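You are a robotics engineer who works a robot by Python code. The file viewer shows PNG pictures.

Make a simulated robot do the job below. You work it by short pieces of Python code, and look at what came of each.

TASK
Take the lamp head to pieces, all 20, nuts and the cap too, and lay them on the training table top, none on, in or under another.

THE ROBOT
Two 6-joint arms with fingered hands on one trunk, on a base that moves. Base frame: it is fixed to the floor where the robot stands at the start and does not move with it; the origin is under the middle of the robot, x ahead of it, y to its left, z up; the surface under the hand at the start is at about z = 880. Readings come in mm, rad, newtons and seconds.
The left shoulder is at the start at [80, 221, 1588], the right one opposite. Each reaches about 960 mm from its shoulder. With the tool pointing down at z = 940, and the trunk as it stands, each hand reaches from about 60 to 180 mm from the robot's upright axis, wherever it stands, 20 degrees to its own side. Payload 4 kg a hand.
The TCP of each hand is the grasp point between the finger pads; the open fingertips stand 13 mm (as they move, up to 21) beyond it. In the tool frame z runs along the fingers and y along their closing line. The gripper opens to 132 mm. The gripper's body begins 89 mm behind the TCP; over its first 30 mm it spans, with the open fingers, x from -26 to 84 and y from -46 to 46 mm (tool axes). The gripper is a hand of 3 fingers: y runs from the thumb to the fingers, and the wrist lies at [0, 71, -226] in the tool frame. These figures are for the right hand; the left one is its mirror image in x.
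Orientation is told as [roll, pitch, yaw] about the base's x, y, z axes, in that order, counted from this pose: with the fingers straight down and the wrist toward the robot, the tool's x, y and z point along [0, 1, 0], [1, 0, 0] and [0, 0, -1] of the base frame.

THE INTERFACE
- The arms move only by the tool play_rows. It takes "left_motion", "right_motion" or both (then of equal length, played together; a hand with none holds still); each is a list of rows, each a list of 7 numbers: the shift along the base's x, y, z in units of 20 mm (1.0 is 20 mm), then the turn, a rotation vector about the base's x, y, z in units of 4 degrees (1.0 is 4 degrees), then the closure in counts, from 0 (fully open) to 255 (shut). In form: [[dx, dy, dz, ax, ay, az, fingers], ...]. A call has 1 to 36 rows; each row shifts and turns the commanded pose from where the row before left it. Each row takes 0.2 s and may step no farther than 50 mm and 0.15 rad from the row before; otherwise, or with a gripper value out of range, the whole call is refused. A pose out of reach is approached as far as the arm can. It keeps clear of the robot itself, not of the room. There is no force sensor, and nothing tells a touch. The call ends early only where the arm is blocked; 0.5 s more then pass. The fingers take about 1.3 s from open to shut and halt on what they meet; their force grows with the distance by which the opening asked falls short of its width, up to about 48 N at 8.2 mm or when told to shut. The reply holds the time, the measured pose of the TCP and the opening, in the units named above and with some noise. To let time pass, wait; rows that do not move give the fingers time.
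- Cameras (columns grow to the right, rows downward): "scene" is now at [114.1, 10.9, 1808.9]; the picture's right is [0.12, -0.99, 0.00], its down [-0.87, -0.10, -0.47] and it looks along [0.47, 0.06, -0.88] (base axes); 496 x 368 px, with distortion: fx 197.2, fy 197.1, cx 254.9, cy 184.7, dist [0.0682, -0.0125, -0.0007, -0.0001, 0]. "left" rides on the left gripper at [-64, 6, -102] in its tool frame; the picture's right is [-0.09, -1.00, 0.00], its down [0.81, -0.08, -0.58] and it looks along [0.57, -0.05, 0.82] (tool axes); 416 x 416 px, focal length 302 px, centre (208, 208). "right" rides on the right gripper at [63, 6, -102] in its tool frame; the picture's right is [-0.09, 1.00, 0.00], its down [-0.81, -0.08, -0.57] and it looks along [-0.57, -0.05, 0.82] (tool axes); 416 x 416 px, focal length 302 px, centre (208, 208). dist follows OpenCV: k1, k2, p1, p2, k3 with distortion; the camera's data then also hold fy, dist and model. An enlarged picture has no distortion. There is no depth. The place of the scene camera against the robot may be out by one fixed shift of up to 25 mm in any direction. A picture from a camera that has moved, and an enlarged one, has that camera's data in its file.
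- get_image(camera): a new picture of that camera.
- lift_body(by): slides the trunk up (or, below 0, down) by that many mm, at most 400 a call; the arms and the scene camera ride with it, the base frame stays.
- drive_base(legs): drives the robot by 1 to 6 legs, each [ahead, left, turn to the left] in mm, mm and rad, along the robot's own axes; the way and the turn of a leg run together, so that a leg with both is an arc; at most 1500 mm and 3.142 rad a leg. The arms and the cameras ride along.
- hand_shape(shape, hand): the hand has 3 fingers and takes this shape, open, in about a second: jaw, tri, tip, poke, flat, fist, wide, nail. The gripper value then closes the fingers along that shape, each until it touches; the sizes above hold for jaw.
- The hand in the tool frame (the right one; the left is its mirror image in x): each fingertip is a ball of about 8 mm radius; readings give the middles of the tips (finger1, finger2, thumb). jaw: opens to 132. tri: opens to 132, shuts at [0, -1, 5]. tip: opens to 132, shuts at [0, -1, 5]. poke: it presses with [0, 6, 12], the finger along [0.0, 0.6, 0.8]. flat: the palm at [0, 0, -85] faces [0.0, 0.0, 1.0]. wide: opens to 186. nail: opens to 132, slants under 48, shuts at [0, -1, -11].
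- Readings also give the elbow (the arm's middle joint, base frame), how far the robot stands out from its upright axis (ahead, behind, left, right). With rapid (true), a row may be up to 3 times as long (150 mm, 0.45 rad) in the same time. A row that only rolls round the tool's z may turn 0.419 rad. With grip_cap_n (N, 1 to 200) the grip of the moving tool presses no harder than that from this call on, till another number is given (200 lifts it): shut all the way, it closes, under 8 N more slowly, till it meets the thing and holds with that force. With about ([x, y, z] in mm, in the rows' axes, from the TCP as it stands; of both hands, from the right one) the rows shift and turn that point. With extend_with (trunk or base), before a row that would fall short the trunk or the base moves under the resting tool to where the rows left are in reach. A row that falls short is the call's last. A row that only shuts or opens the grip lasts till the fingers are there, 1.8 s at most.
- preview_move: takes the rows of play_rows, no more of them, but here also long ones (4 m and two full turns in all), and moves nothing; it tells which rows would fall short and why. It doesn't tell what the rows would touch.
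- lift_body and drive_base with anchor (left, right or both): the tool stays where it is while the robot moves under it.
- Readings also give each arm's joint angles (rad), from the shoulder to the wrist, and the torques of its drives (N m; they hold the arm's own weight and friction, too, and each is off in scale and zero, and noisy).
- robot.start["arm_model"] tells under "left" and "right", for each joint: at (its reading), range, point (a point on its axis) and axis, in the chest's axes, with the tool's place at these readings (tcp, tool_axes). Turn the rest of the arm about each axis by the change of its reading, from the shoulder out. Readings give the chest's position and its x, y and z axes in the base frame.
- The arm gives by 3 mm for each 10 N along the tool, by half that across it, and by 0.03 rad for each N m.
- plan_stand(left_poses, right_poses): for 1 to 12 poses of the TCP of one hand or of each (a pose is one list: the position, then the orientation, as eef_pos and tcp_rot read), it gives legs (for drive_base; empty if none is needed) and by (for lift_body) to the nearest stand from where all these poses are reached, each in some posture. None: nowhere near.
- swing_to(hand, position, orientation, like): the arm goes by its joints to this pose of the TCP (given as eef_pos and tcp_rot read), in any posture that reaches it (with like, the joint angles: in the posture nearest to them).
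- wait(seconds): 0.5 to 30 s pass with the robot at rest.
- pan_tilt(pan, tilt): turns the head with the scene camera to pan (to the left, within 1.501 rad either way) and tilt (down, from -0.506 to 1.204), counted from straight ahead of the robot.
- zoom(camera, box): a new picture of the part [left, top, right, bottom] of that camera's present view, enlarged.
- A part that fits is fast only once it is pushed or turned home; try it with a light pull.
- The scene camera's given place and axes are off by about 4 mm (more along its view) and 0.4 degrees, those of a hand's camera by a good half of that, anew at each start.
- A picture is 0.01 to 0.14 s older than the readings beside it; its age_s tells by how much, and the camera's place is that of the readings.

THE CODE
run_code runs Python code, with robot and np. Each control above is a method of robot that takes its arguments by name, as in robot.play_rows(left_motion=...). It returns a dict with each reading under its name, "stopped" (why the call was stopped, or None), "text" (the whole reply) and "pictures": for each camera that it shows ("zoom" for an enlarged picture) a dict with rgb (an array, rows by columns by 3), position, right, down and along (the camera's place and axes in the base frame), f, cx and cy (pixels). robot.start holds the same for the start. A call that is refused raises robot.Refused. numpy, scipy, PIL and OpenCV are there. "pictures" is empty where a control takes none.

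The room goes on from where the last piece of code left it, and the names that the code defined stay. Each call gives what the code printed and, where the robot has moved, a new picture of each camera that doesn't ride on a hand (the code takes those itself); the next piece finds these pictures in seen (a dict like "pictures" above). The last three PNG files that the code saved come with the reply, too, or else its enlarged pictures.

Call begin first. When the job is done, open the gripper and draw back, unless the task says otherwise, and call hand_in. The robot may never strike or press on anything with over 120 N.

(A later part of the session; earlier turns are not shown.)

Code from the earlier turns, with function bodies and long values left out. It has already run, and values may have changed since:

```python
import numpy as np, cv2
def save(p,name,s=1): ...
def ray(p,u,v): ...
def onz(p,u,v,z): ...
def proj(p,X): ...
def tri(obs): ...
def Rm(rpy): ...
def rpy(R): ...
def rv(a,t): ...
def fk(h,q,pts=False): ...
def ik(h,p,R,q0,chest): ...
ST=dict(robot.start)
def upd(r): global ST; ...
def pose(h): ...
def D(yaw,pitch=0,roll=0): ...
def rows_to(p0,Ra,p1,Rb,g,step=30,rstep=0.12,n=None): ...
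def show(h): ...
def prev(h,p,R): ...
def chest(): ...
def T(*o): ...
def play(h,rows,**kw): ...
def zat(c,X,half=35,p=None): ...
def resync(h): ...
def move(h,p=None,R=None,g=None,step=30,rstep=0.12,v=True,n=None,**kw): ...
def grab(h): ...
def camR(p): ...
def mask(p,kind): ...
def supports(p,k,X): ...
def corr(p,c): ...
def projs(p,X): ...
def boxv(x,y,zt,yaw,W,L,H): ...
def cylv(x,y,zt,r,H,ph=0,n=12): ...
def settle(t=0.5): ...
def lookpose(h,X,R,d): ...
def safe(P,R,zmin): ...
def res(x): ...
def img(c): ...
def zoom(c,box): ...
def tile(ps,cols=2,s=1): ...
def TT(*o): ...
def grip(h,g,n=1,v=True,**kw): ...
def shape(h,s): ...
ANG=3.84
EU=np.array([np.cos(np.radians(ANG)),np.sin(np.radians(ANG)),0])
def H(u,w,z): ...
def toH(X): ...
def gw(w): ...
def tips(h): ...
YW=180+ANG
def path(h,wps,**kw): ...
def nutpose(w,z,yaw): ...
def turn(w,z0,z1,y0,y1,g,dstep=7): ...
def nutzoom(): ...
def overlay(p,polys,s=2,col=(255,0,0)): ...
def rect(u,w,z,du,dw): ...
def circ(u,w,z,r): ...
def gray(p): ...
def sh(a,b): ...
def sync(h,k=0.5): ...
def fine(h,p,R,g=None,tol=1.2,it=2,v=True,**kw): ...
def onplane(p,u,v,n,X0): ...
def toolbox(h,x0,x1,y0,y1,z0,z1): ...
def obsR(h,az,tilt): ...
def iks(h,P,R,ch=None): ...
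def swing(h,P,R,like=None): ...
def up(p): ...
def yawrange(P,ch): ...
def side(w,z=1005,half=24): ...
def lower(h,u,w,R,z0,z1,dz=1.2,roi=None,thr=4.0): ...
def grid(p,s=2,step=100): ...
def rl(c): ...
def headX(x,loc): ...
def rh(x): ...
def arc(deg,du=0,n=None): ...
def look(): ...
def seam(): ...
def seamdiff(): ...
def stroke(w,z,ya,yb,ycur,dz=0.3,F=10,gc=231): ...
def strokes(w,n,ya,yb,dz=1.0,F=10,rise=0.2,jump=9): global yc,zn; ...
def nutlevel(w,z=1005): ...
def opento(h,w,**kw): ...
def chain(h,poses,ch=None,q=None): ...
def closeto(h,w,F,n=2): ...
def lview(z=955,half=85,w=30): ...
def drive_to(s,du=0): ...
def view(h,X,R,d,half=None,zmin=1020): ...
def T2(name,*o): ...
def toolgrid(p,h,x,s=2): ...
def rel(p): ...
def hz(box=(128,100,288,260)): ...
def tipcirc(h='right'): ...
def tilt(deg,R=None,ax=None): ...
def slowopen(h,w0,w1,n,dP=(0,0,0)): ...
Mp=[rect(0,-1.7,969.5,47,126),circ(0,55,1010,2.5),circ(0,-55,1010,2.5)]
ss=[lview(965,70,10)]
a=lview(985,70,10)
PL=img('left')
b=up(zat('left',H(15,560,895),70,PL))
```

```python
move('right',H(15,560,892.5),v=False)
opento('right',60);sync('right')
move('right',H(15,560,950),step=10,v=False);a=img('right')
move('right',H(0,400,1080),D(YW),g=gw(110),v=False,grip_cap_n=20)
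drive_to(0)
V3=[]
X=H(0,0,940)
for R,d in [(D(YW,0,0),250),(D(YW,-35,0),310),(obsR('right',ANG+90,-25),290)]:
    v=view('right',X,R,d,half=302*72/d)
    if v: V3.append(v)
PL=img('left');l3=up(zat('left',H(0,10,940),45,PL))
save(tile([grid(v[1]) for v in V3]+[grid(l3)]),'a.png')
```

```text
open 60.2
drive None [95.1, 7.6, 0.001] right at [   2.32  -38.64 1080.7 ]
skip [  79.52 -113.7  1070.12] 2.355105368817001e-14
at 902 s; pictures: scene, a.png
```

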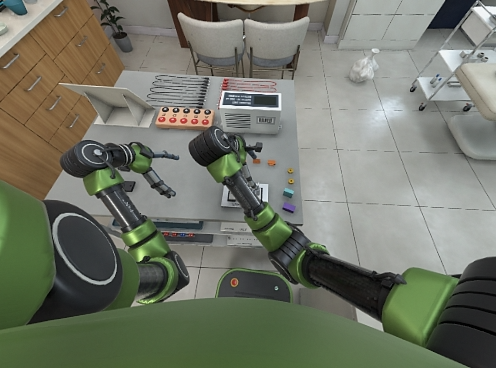

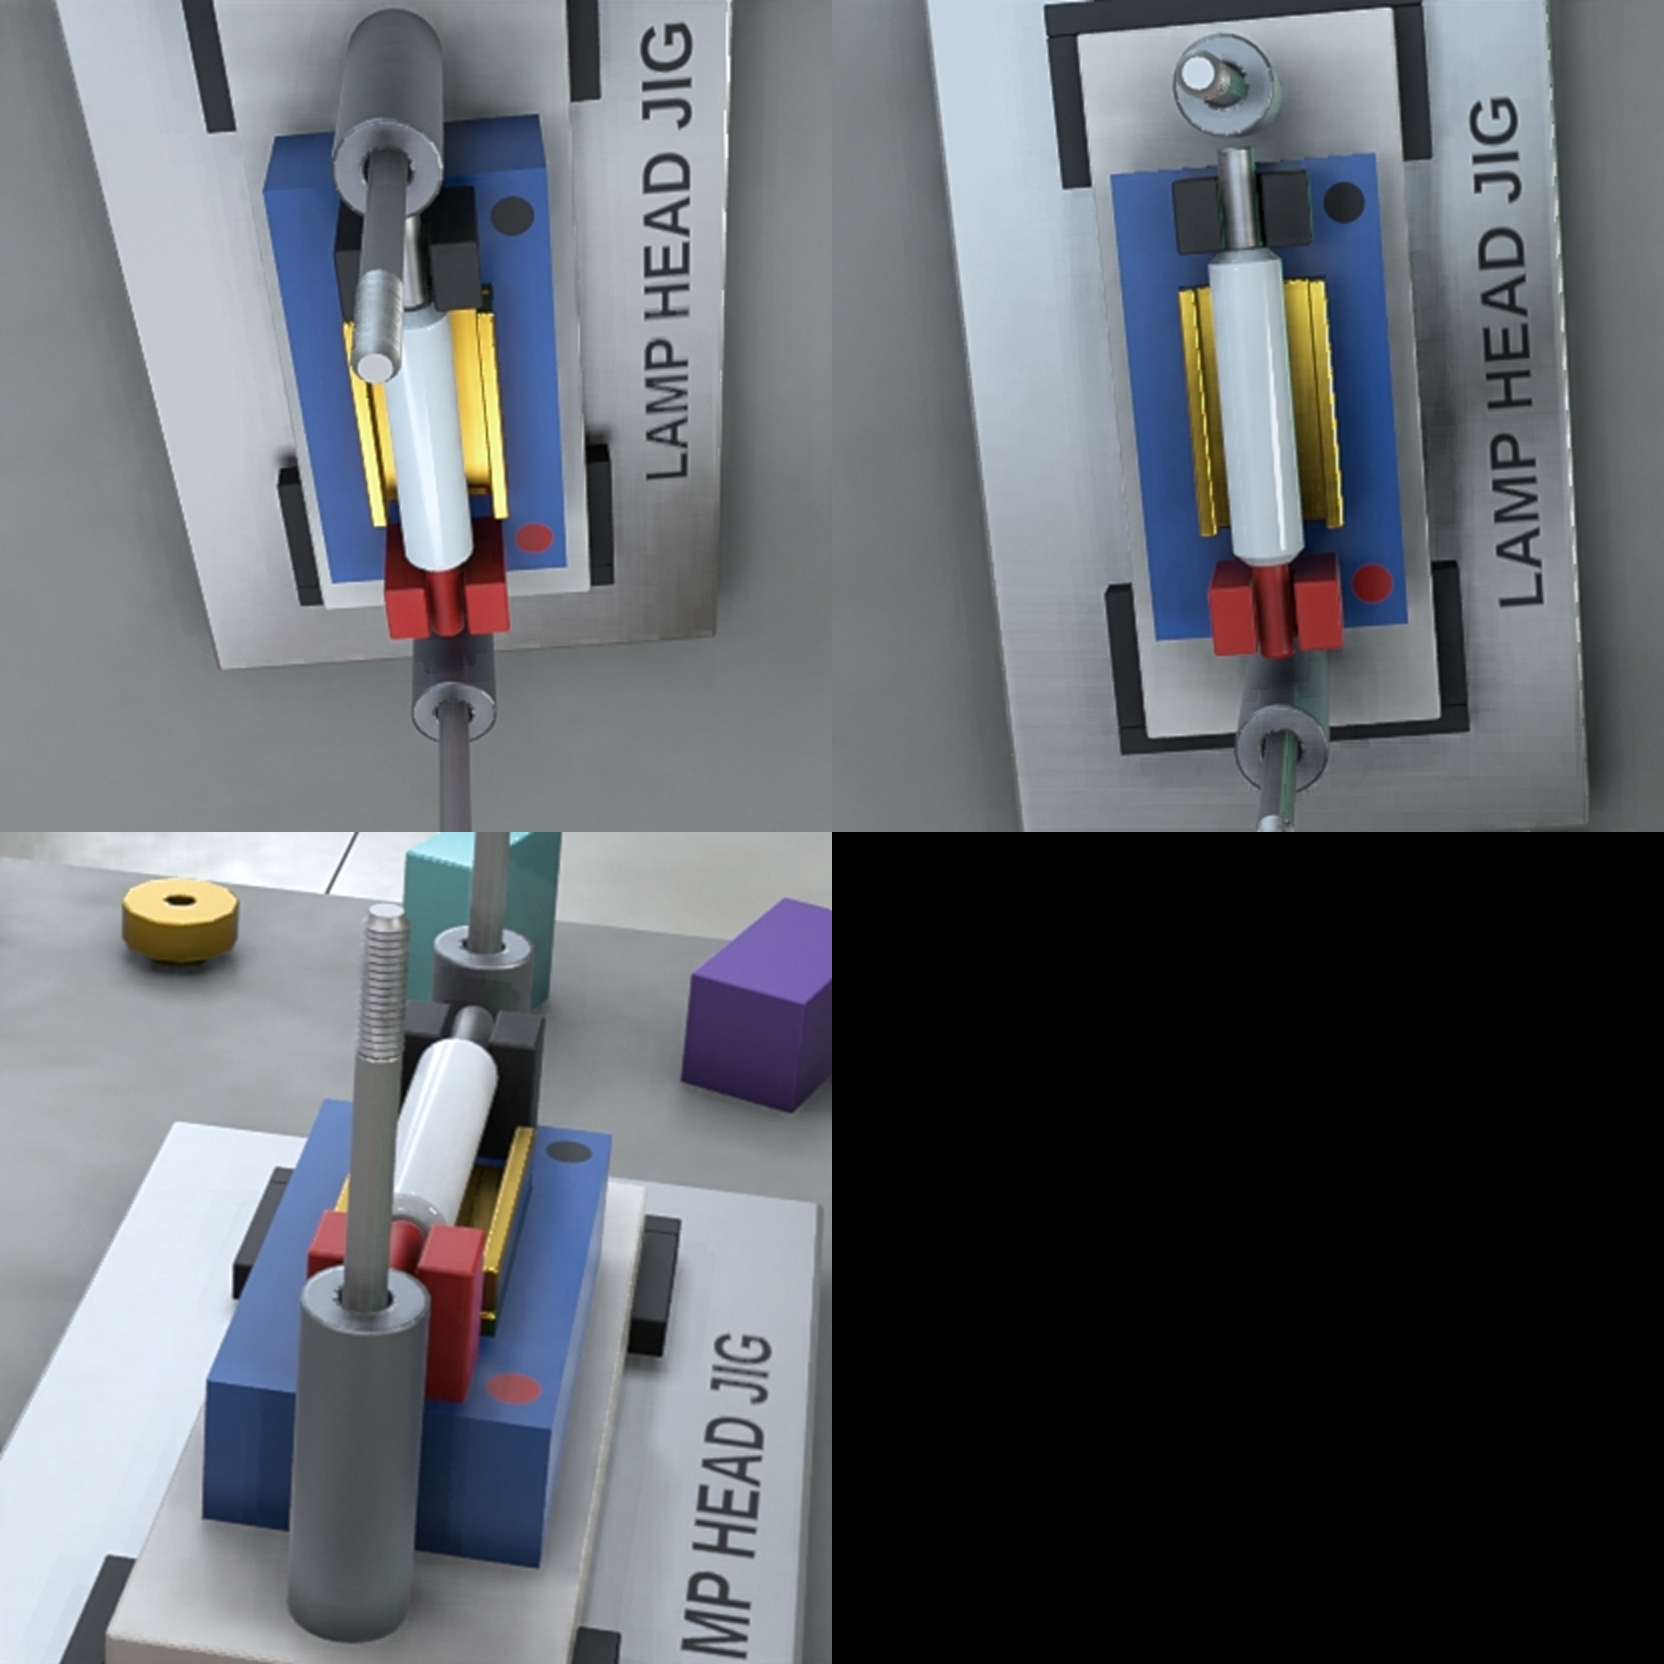

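```python
A_,B_=V3[0][1],V3[1][1]
T2('stud R',(A_,374,367),(B_,1197,72))
T2('spacer R top',(A_,388,172),(B_,1222,84))
T2('spacer L top',(A_,454,711),(B_,1282,749))
T2('blue near -w',(A_,547,167),(B_,1375,154))
T2('blue far -w',(A_,264,189),(B_,1111,175))
T2('blue near +w',(A_,566,567),(B_,1408,622))
T2('blue far +w',(A_,333,582),(B_,1157,640))
T2('black near out -w',(A_,478,240),(B_,1307,171))
T2('black near out +w',(A_,481,306),(B_,1311,243))
T2('black near in +w',(A_,434,309),(B_,1266,246))
T2('red near out +w',(A_,509,630),(B_,1341,648))
T2('red near out -w',(A_,508,585),(B_,1339,583))
T2('red far out +w',(A_,391,638),(B_,1215,655))
T2('refl near -w',(A_,494,314),(B_,1323,281))
T2('refl near +w',(A_,507,516),(B_,1342,526))
T2('refl far +w',(A_,373,527),(B_,1203,536))
T2('base near +w',(A_,589,590),(B_,1441,718))
T2('base far +w',(A_,326,608),(B_,1149,738))
T2('jig near L',(A_,714,635),(B_,1588,822))
for nm,uv,w in [('lamp -w top',(1245,262),-25),('pin end',(1236,149),-46)]:
    for z in (950,955): print(nm,toH(onz(B_,(uv[0]-832)/2,uv[1]/2,z)))
print('lampw',[toH(onz(B_,(u-832)/2,v/2,948)) for u,v in[(1209,268),(1283,263),(1233,552),(1303,548),(1220,150),(1252,148),(1260,655),(1294,653)]])
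```

```text
stud R [  -1.43  -55.91 1012.09] [0.3, 0.3]
spacer R top [ -1.6  -56.07 961.1 ] [0.1, 0.1]
spacer L top [ -1.8   53.31 959.91] [0.2, 0.2]
blue near -w [-25.12 -43.16 936.1 ] [0.2, 0.2]
blue far -w [ 20.44 -43.38 935.79] [0.3, 0.3]
blue near +w [-24.89  39.46 937.57] [0.3, 0.3]
blue far +w [ 20.32  39.71 936.76] [0.2, 0.2]
black near out -w [-13.51 -41.6  956.1 ] [0.3, 0.3]
black near out +w [-13.18 -30.16 955.95] [0.3, 0.3]
black near in +w [ -5.92 -30.27 955.9 ] [0.3, 0.3]
red near out +w [-13.05  37.73 955.88] [0.1, 0.1]
red near out -w [-13.57  26.24 956.71] [0.1, 0.1]
red far out +w [  8.28  37.25 956.32] [0.2, 0.2]
refl near -w [-14.79 -23.17 946.79] [0.1, 0.1]
refl near +w [-14.51  18.98 946.35] [0.3, 0.3]
refl far +w [  9.52  18.78 946.93] [0.4, 0.4]
base near +w [-30.55  66.07 914.64] [0.3, 0.3]
base far +w [ 26.68  66.17 914.29] [0.2, 0.2]
jig near L [-60.05  95.96 899.84] [0.1, 0.1]
lamp -w top [ -2.32 -27.59 950.  ]
lamp -w top [ -2.59 -27.92 955.  ]
pin end [ -2.43 -45.98 950.  ]
pin end [ -2.7  -45.98 955.  ]
lampw [array([  3.85, -26.95, 948.  ]), array([ -8.49, -26.78, 948.  ]), array([  4.11,  21.74, 948.  ]), array([ -7.91,  21.94, 948.  ]), array([  0.31, -46.03, 948.  ]), array([ -4.96, -45.92, 948.  ]), array([  1.05,  40.39, 948.  ]), array([ -4.86,  40.47, 948.  ])]
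at 902 s; pictures: none, as the robot has not moved
```

```python
def frontview(X=None,half=70):
    X=H(0,0,940) if X is None else X
    R=obsR('right',35,38);P=lookpose('right',H(0,0,955),R,290)
    move('right',H(-60,-60,1075),obsR('right',75,10),v=False)
    move('right',H(-135,-100,1060),obsR('right',50,25),v=False)
    move('right',P,R,v=False);settle();pf=img('right')
    return pf,up(zat('right',X,half,pf))
def backfromfront():
    move('right',H(-135,-100,1060),obsR('right',50,25),v=False)
    move('right',H(-40,-40,1060),D(YW-10),v=False)
pf,F3=frontview()
F4=up(zat('right',H(0,0,945),45,pf))
save(tile([grid(F3),grid(F4)]),'a.png')
```

```text
at 908 s; pictures: scene, a.png
```

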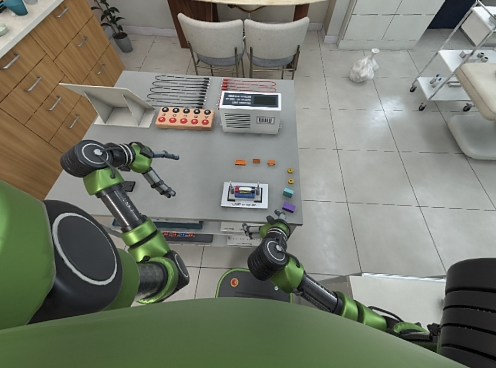

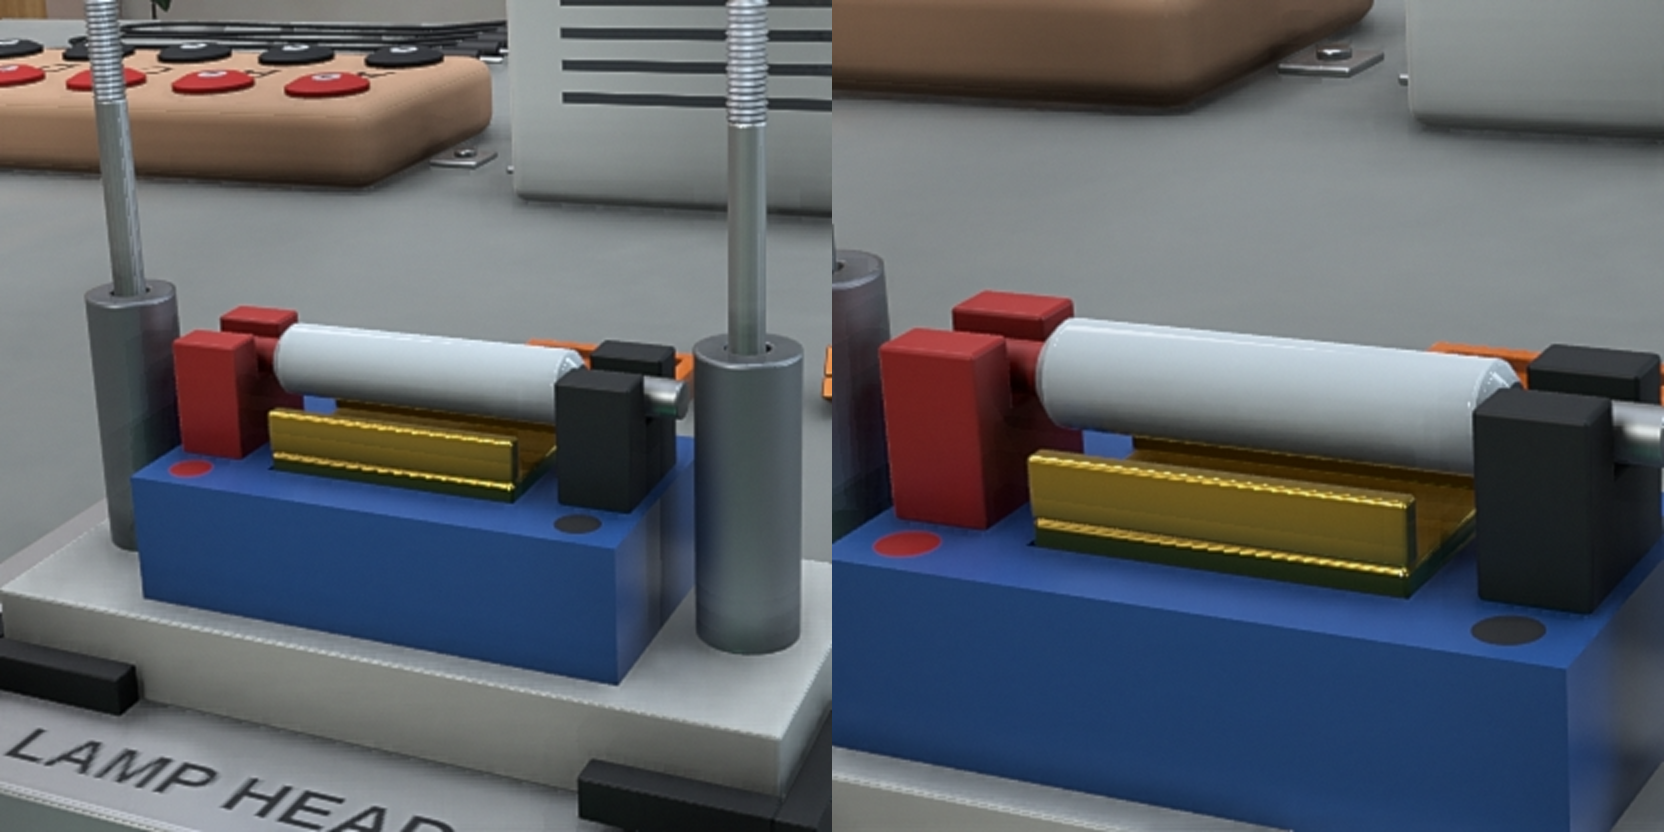

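```python
T2('spacer R top',(A_,388,172),(B_,1222,84),(F3,749,350))
T2('blue near -w',(A_,547,167),(B_,1375,154),(F3,615,548))
T2('blue near +w',(A_,566,567),(B_,1408,622),(F3,132,478))
T2('black near out -w',(A_,478,240),(B_,1307,171),(F4,1591,420))
T2('red near out +w',(A_,509,630),(B_,1341,648),(F4,879,348))
T2('refl near -w',(A_,494,314),(B_,1323,281),(F4,1410,497))
T2('refl near +w',(A_,507,516),(B_,1342,526),(F4,1029,456))
T2('base near +w',(A_,589,590),(B_,1441,718),(F3,2,594))
print('lamp top/bottom',toH(onplane(F4,(1270-832)/2,336/2,EU,H(-2,0,0))),toH(onplane(F4,(1270-832)/2,450/2,EU,H(-2,0,0))))
print('blue bottom',toH(onplane(F3,618/2,685/2,EU,H(-24.5,0,0))),toH(onplane(F3,615/2,548/2,EU,H(-24.5,0,0))))
backfromfront()
opento('right',24,grip_cap_n=10)
fine('right',H(-1,-2.5,1030),D(YW),step=15)
fine('right',H(-1,-2.5,972),D(YW),step=10);PL=img('left')
ML=[rect(-1.2,-2.5,947,12,49),rect(-1.5,-2,942,24,42)]
save(tile([overlay(hz((108,70,308,270)),ML+tipcirc()),grid(up(zat('left',H(0,0,955),36,PL)))]),'a.png')
```

```text
spacer R top [ -1.36 -55.83 957.62] [1.2, 0.4, 0.9]
blue near -w [-25.13 -43.16 934.11] [0.8, 0.2, 0.9]
blue near +w [-24.86  40.61 934.16] [1.4, 0.4, 1.2]
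black near out -w [-13.41 -41.61 954.06] [1.0, 0.3, 1.0]
red near out +w [-12.88  38.31 953.77] [1.0, 0.3, 1.1]
refl near -w [-14.65 -23.18 944.73] [1.1, 0.3, 1.2]
refl near +w [-14.39  19.56 944.08] [1.0, 0.4, 0.9]
base near +w [-30.45  66.95 911.6 ] [1.4, 0.6, 1.6]
lamp top/bottom [ -2.    -3.78 954.87] [ -2.    -3.03 942.33]
blue bottom [-24.5  -43.67 911.69] [-24.5  -43.75 933.51]
open 24.6
right fine H [  -2.08   -1.16 1029.9 ] err [-1.17  1.26 -0.1 ] [-0.13  0.28  0.2 ] q [-0.77  0.24  0.    1.87 -0.42 -1.55 -2.56]
right fine H [ -1.23  -3.43 972.3 ] err [-0.17 -0.94  0.3 ] [-0.11 -0.12 -0.31] q [-0.77  0.19  0.    1.77 -0.44 -1.4  -2.48]
at 922 s; pictures: scene, a.png
```

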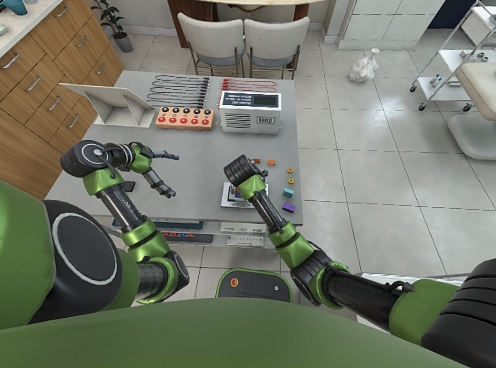

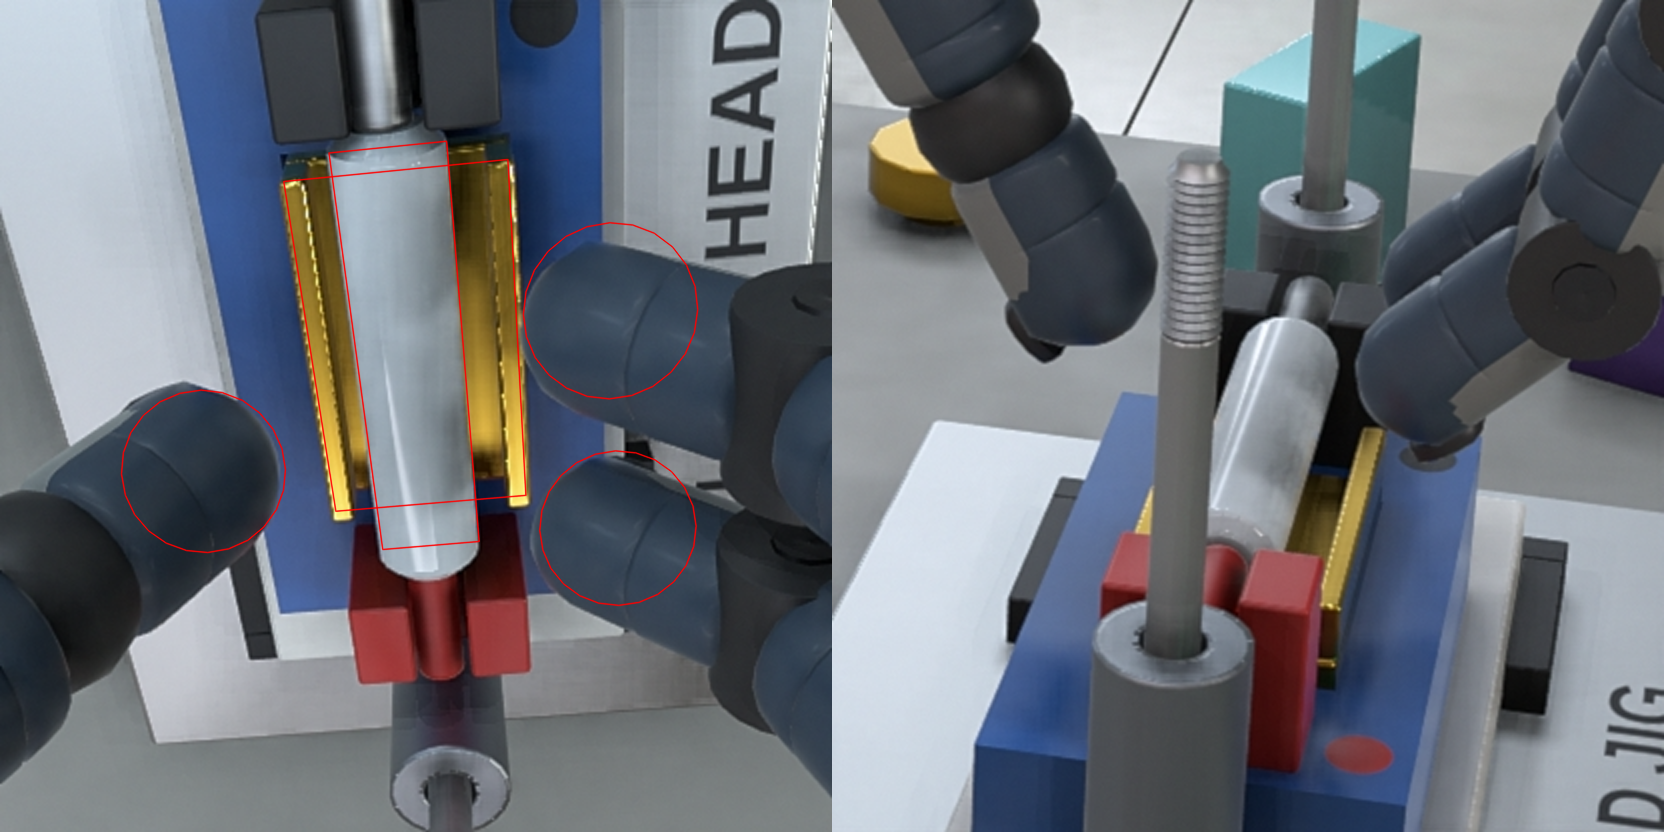

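```python
fine('right',H(-1.2,-2.2,958.0),D(YW),step=4);print([toH(t) for t in tips('right')])
a=up(zat('left',H(0,0,950),28,PL))
closeto('right',4,4);print([toH(t) for t in tips('right')],ST['right_joint torques'])
b=up(zat('left',H(0,0,950),28,PL))
save(tile([a,b,hz()],3),'a.png',1.4)
```

```text
right fine H [  0.11  -1.41 958.6 ] err [1.25 0.88 0.6 ] [0.11 0.01 0.15] q [-0.76  0.18  0.    1.73 -0.43 -1.36 -2.48]
[array([-19.56, -13.95, 953.18]), array([-20.32,  10.05, 953.52]), array([ 20.61,  -1.45, 955.  ])]
closed w 6.7 span-16 8.3 [[12.0, 10.8, 5.3], [-12.2, 11.6, 4.8], [0.4, -13.1, 4.2]]
[array([-10.76, -13.42, 953.38]), array([-11.63,  10.78, 953.92]), array([ 13.11,  -1.76, 954.5 ])] [0.85, 10.15, 2.44, 6.77, -0.12, 0.47, 0.96]
at 928 s; pictures: scene, a.png
```

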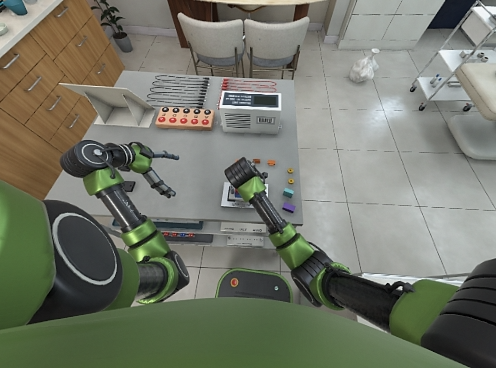

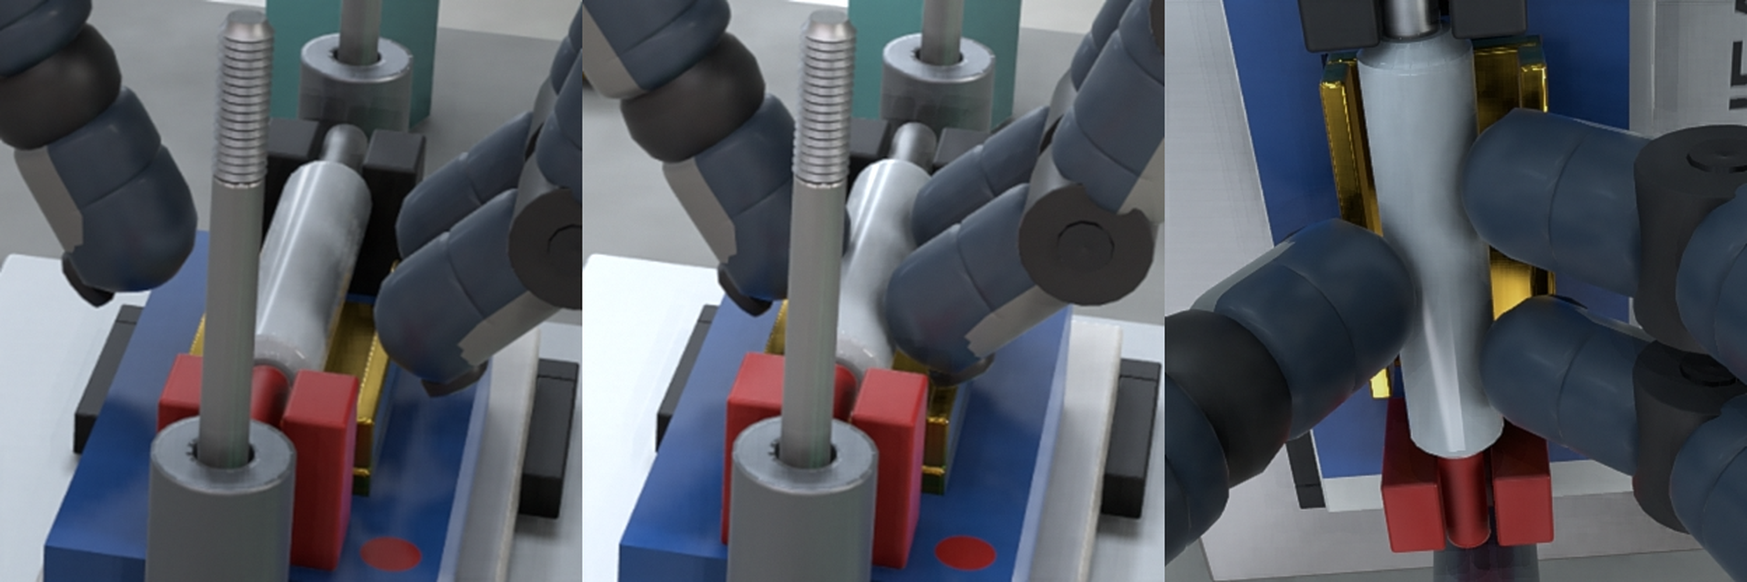

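```python
move('right',H(-2.4,-2.2,958.0),step=2,v=False);a=up(zat('left',H(0,0,950),28,PL));a1=hz()
move('right',H(-2.4,-2.2,962.0),step=1,v=False);settle();print(ST['right_fingertips'],toH(pose('right')[0]))
b=up(zat('left',H(0,0,950),28,PL))
save(tile([a,b,a1,hz()],4),'a.png',1.1)
```

```text
[[12.1, 7.9, 4.5], [-11.7, 8.2, 5.1], [0.0, -10.3, 3.7]] [ -2.16  -3.76 962.4 ]
at 931 s; pictures: scene, a.png
```

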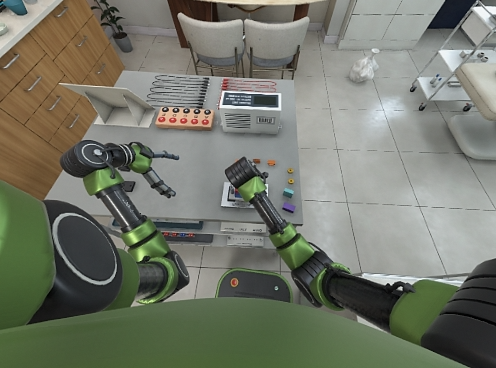

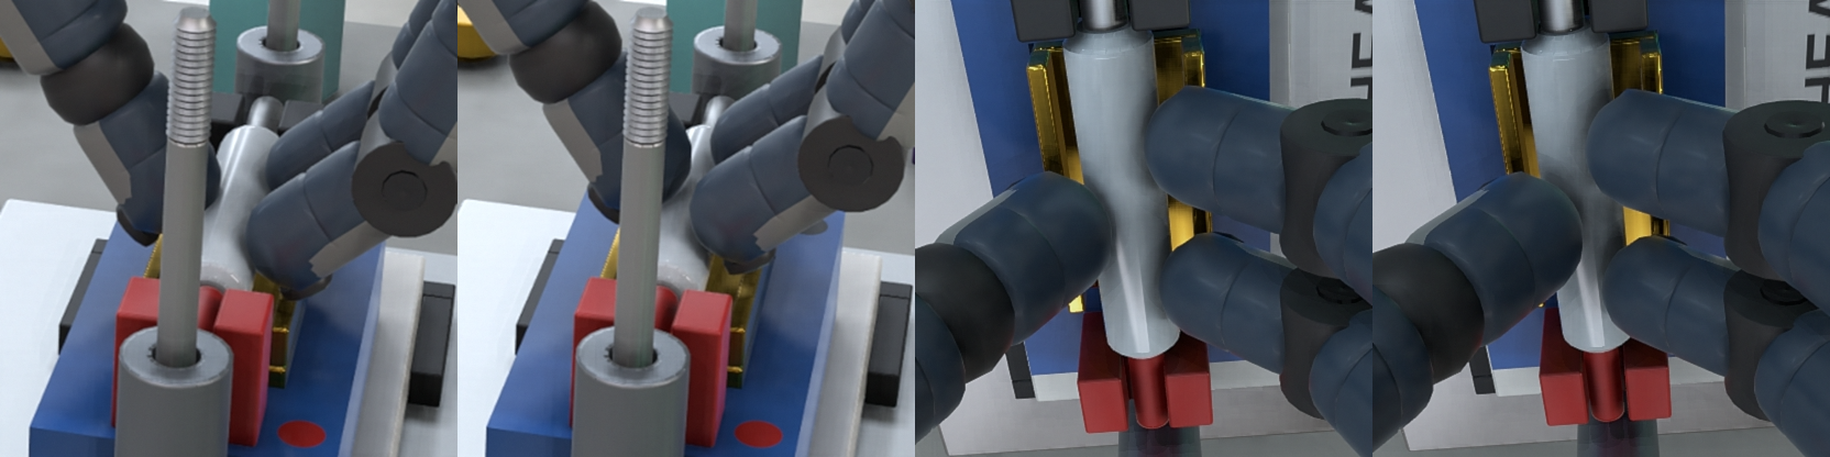

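```python
opento('right',22,grip_cap_n=10);sync('right',0.3)
RL=tilt(2)
fine('right',H(-1.5,-2.2,966),RL,step=3)
opento('right',14.5);print(ST['right_fingertips'])
a=overlay(hz((108,70,308,270)),[rect(-1.2,-2.5,948.7,12.2,49),rect(-1.5,-2,944,24,42)]+tipcirc())
save(a,'a.png')
```

```text
open 22.5
right fine H [ -1.84  -1.98 966.2 ] err [-0.35  0.2   0.2 ] [-0.11 -0.06  0.15] q [-0.76  0.2   0.    1.74 -0.41 -1.41 -2.5 ]
open 14.1
[[11.8, 14.4, 5.0], [-11.7, 15.7, 4.6], [0.0, -15.2, 4.2]]
at 937 s; pictures: scene, a.png
```

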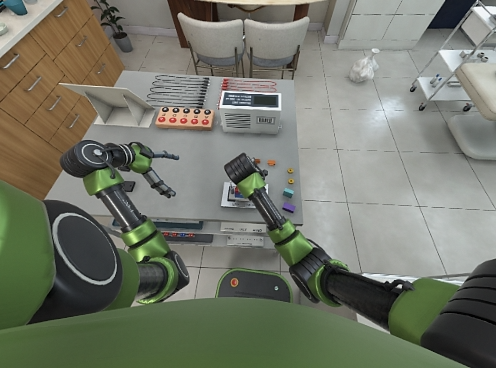

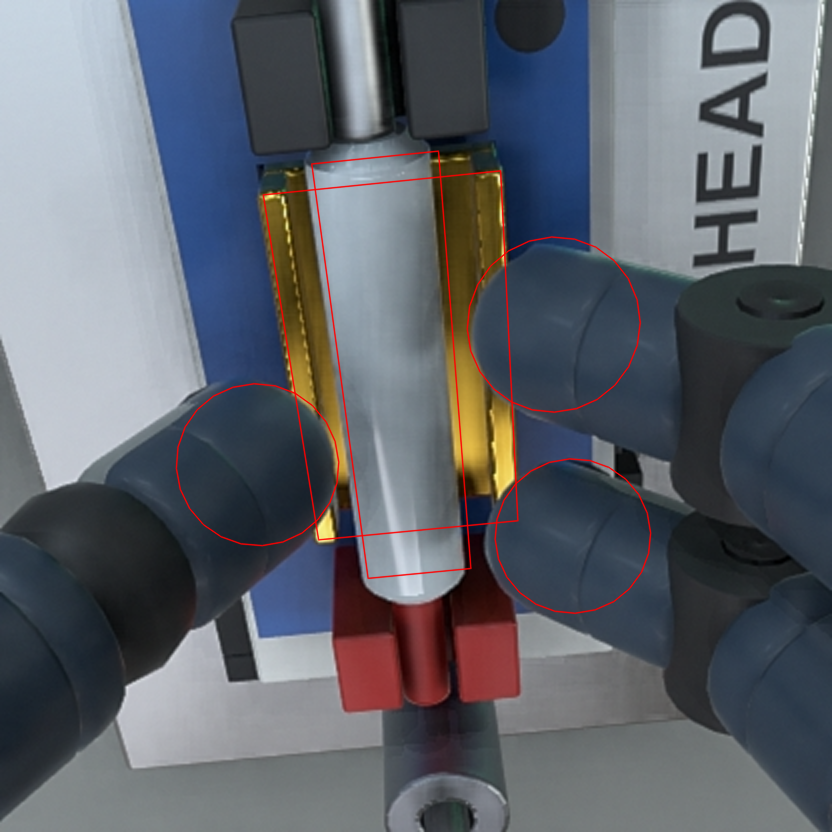

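```python
def touchdown(u,w,z0,z1,dz=1.0,thr=-1.0,R=None):
    move('right',H(u,w,z0),R,step=3,v=False);settle();t0=np.array(ST['right_joint torques'])
    for z in np.arange(z0-dz,z1-0.01,-dz):
        move('right',H(u,w,z),step=2,v=False);settle();d=np.array(ST['right_joint torques'])-t0
        f=(d[1]*0.45+d[3]*0.3)/(0.45**2+0.3**2)
        print(z,toH(pose('right')[0]),np.array([toH(t)[2] for t in tips('right')]),'F %.1f'%f)
        if f<thr/0.45: return z
    return z
zt=touchdown(-1.1,-2.2,959.5,952.5)
a=up(zat('left',H(0,0,950),28,PL));a1=hz()
closeto('right',4,5);print([toH(t) for t in tips('right')],ST['right_joint torques'])
b=up(zat('left',H(0,0,950),28,PL))
save(tile([a,b,a1,hz()],2),'a.png',1.6)
```

```text
958.5 [ -1.17  -2.43 958.7 ] [954.22 954.61 953.99] F -0.3
957.5 [ -0.41  -1.58 958.  ] [953.52 953.91 953.29] F 1.0
956.5 [ -0.02  -3.31 956.5 ] [952.02 952.41 951.79] F -1.3
955.5 [  0.01  -1.4  956.7 ] [952.22 952.61 951.99] F -0.7
954.5 [ -0.09  -1.4  956.7 ] [952.22 952.61 951.99] F -0.5
953.5 [ -1.25  -2.22 955.  ] [950.52 950.91 950.29] F -2.5
closed w 10.1 span-16 10.0 [[12.7, 13.1, 5.2], [-12.7, 13.0, 5.3], [0.2, -12.9, 3.2]]
[array([-14.78, -14.85, 951.07]), array([-14.75,  10.55, 950.92]), array([ 11.24,  -2.27, 952.16])] [1.21, 8.85, 2.66, 4.78, 0.04, 0.45, 0.97]
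at 945 s; pictures: scene, a.png
```

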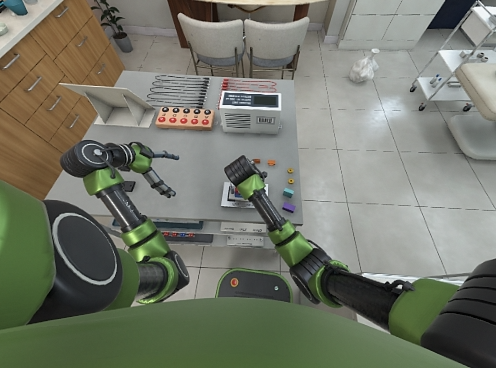

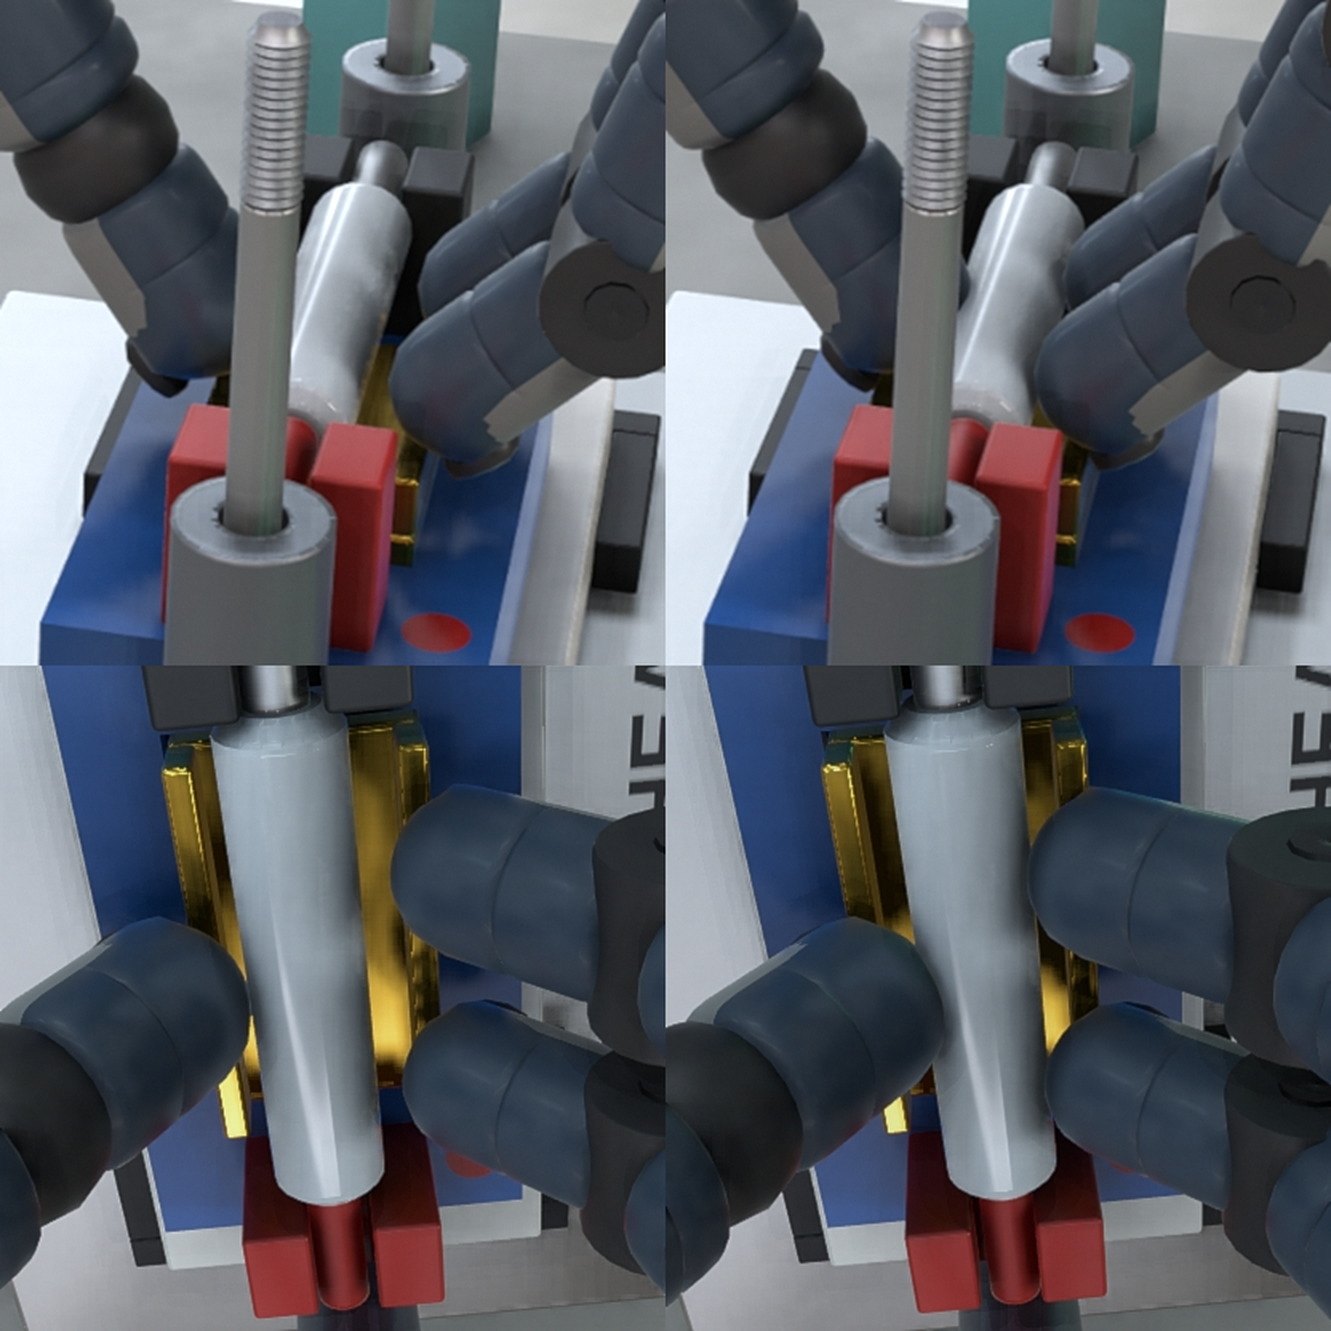

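```python
move('right',H(-1.0,-2.2,959.5),step=1,v=False);settle();print(ST['right_fingertips'],toH(pose('right')[0]),ST['right_joint torques'])
a=up(zat('left',H(0,0,950),28,PL));a1=hz()
save(tile([a,a1],2),'a.png',1.8)
```

```text
[[11.8, 12.1, 5.0], [-12.1, 12.0, 5.0], [0.6, -13.2, 4.0]] [ -1.69  -1.29 960.9 ] [0.72, 10.94, 2.52, 6.78, 0.01, 0.42, 0.99]
at 947 s; pictures: scene, a.png
```

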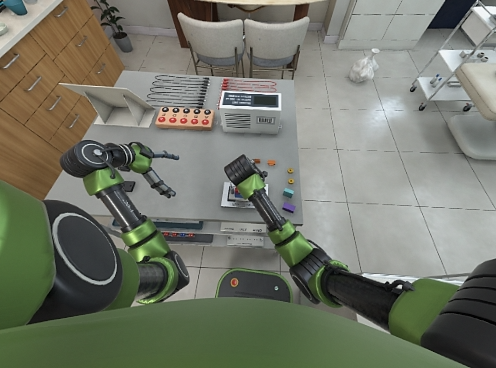

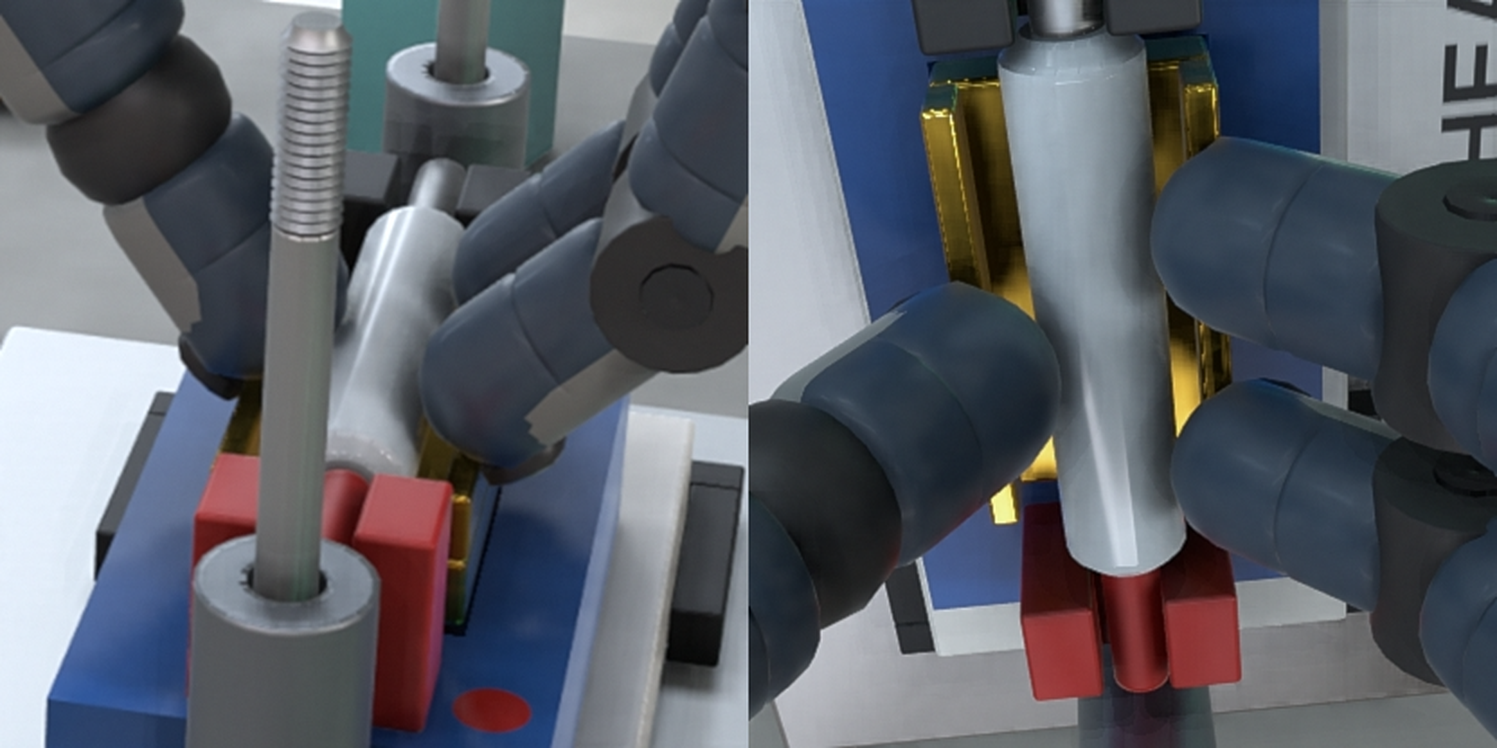

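```python
move('right',H(-1.0,-2.2,954.5),step=1,v=False)
opento('right',22,grip_cap_n=10);sync('right',0.3)
RL=tilt(6)
fine('right',H(-2,-2.2,967),RL,step=3)
a=overlay(hz((108,70,308,270)),[rect(-1.2,-2.5,948.7,12.2,49),rect(-1.5,-2,944,24,42)]+tipcirc())
save(tile([a,grid(up(zat('left',H(0,0,950),28,PL)))]),'a.png',0.9)
```

```text
open 23.2
right fine H [ -2.09  -2.77 967.1 ] err [-0.05 -0.57  0.1 ] [-0.02  0.24 -0.14] q [-0.73  0.24  0.    1.7  -0.35 -1.46 -2.52]
at 953 s; pictures: scene, a.png
```

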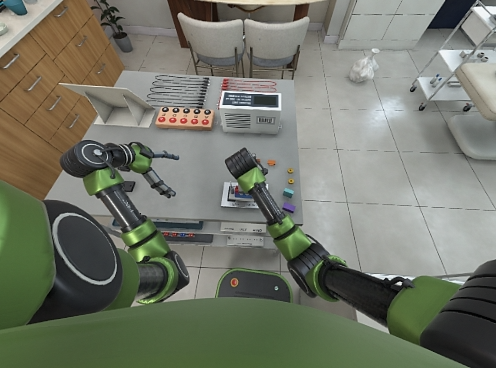

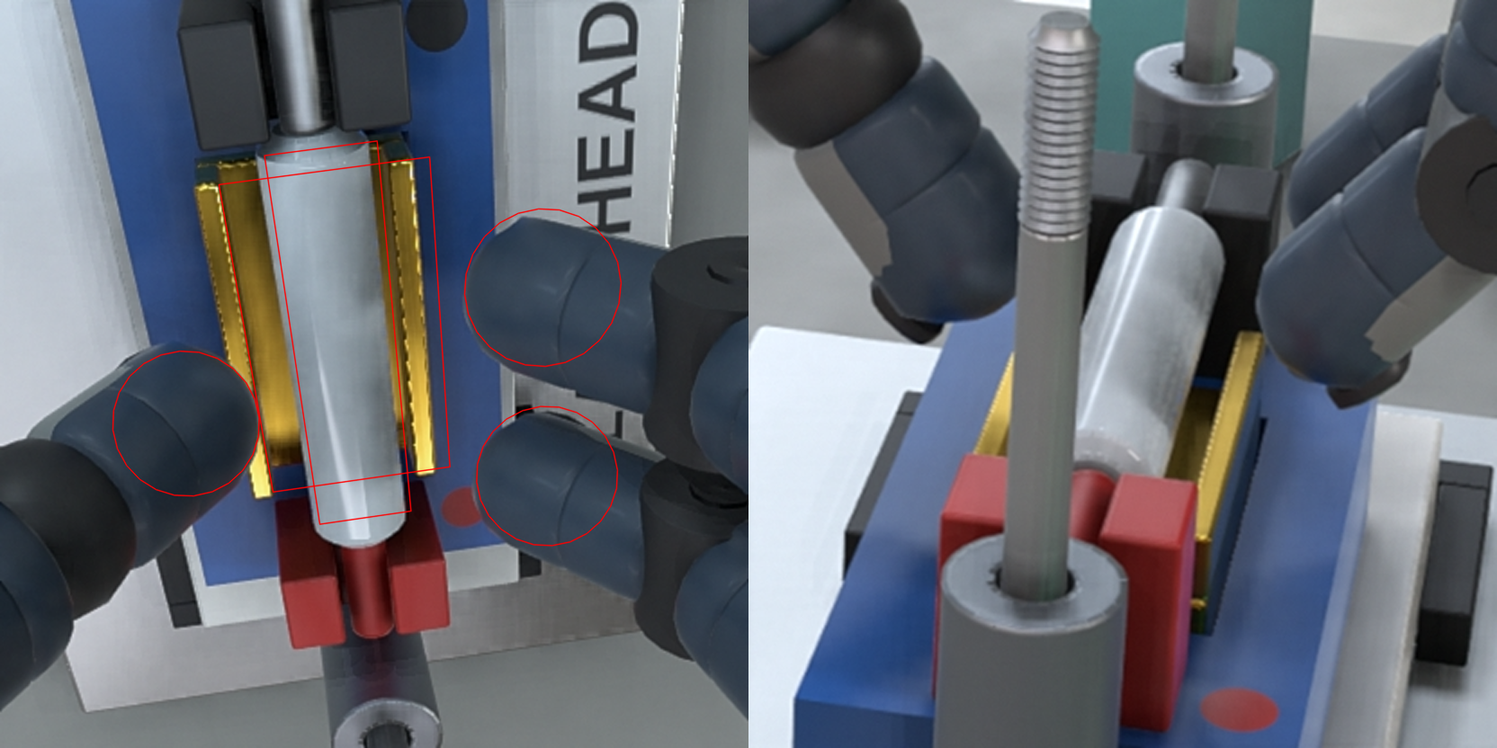

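```python
RL=tilt(3)
opento('right',14.5)
fine('right',H(-0.9,-2.2,964),RL,step=3)
zt=touchdown(-0.9,-2.2,958.5,952.5,thr=-0.8)
closeto('right',3,7);print([toH(t) for t in tips('right')],ST['right_joint torques'])
b=up(zat('left',H(0,0,950),28,PL));b1=hz()
move('right',H(-0.9,-2.2,zt+4.5),step=1,v=False);settle();print(ST['right_fingertips'],toH(pose('right')[0]),ST['right_joint torques'])
a=up(zat('left',H(0,0,950),28,PL));a1=hz()
save(tile([b,a,b1,a1],2),'a.png',1.6)
```

```text
open 16.3
right fine H [ -1.29  -2.72 964.9 ] err [-0.35 -0.54  0.9 ] [ 0.1   0.16 -0.15] q [-0.75  0.21  0.    1.72 -0.39 -1.42 -2.5 ]
957.5 [ -1.35  -2.21 958.4 ] [954.3  955.23 953.51] F -0.1
956.5 [ -1.68  -2.69 958.1 ] [954.   954.93 953.21] F 0.3
955.5 [ -0.29  -2.89 955.6 ] [951.19 952.43 950.02] F -1.9
closed w 7.8 span-16 8.2 [[12.4, 12.0, 5.2], [-11.7, 12.2, 6.5], [-0.3, -12.1, 4.0]]
[array([-12.39, -15.26, 951.24]), array([-12.6 ,   8.84, 950.  ]), array([ 11.77,  -2.62, 951.14])] [1.02, 10.48, 2.88, 6.12, -0.03, 0.31, 0.94]
[[12.4, 12.0, 5.2], [-11.7, 12.2, 6.5], [-0.3, -12.1, 4.0]] [ -1.27  -2.52 959.6 ] [0.57, 10.76, 2.67, 6.85, 0.0, 0.39, 0.97]
at 963 s; pictures: scene, a.png
```

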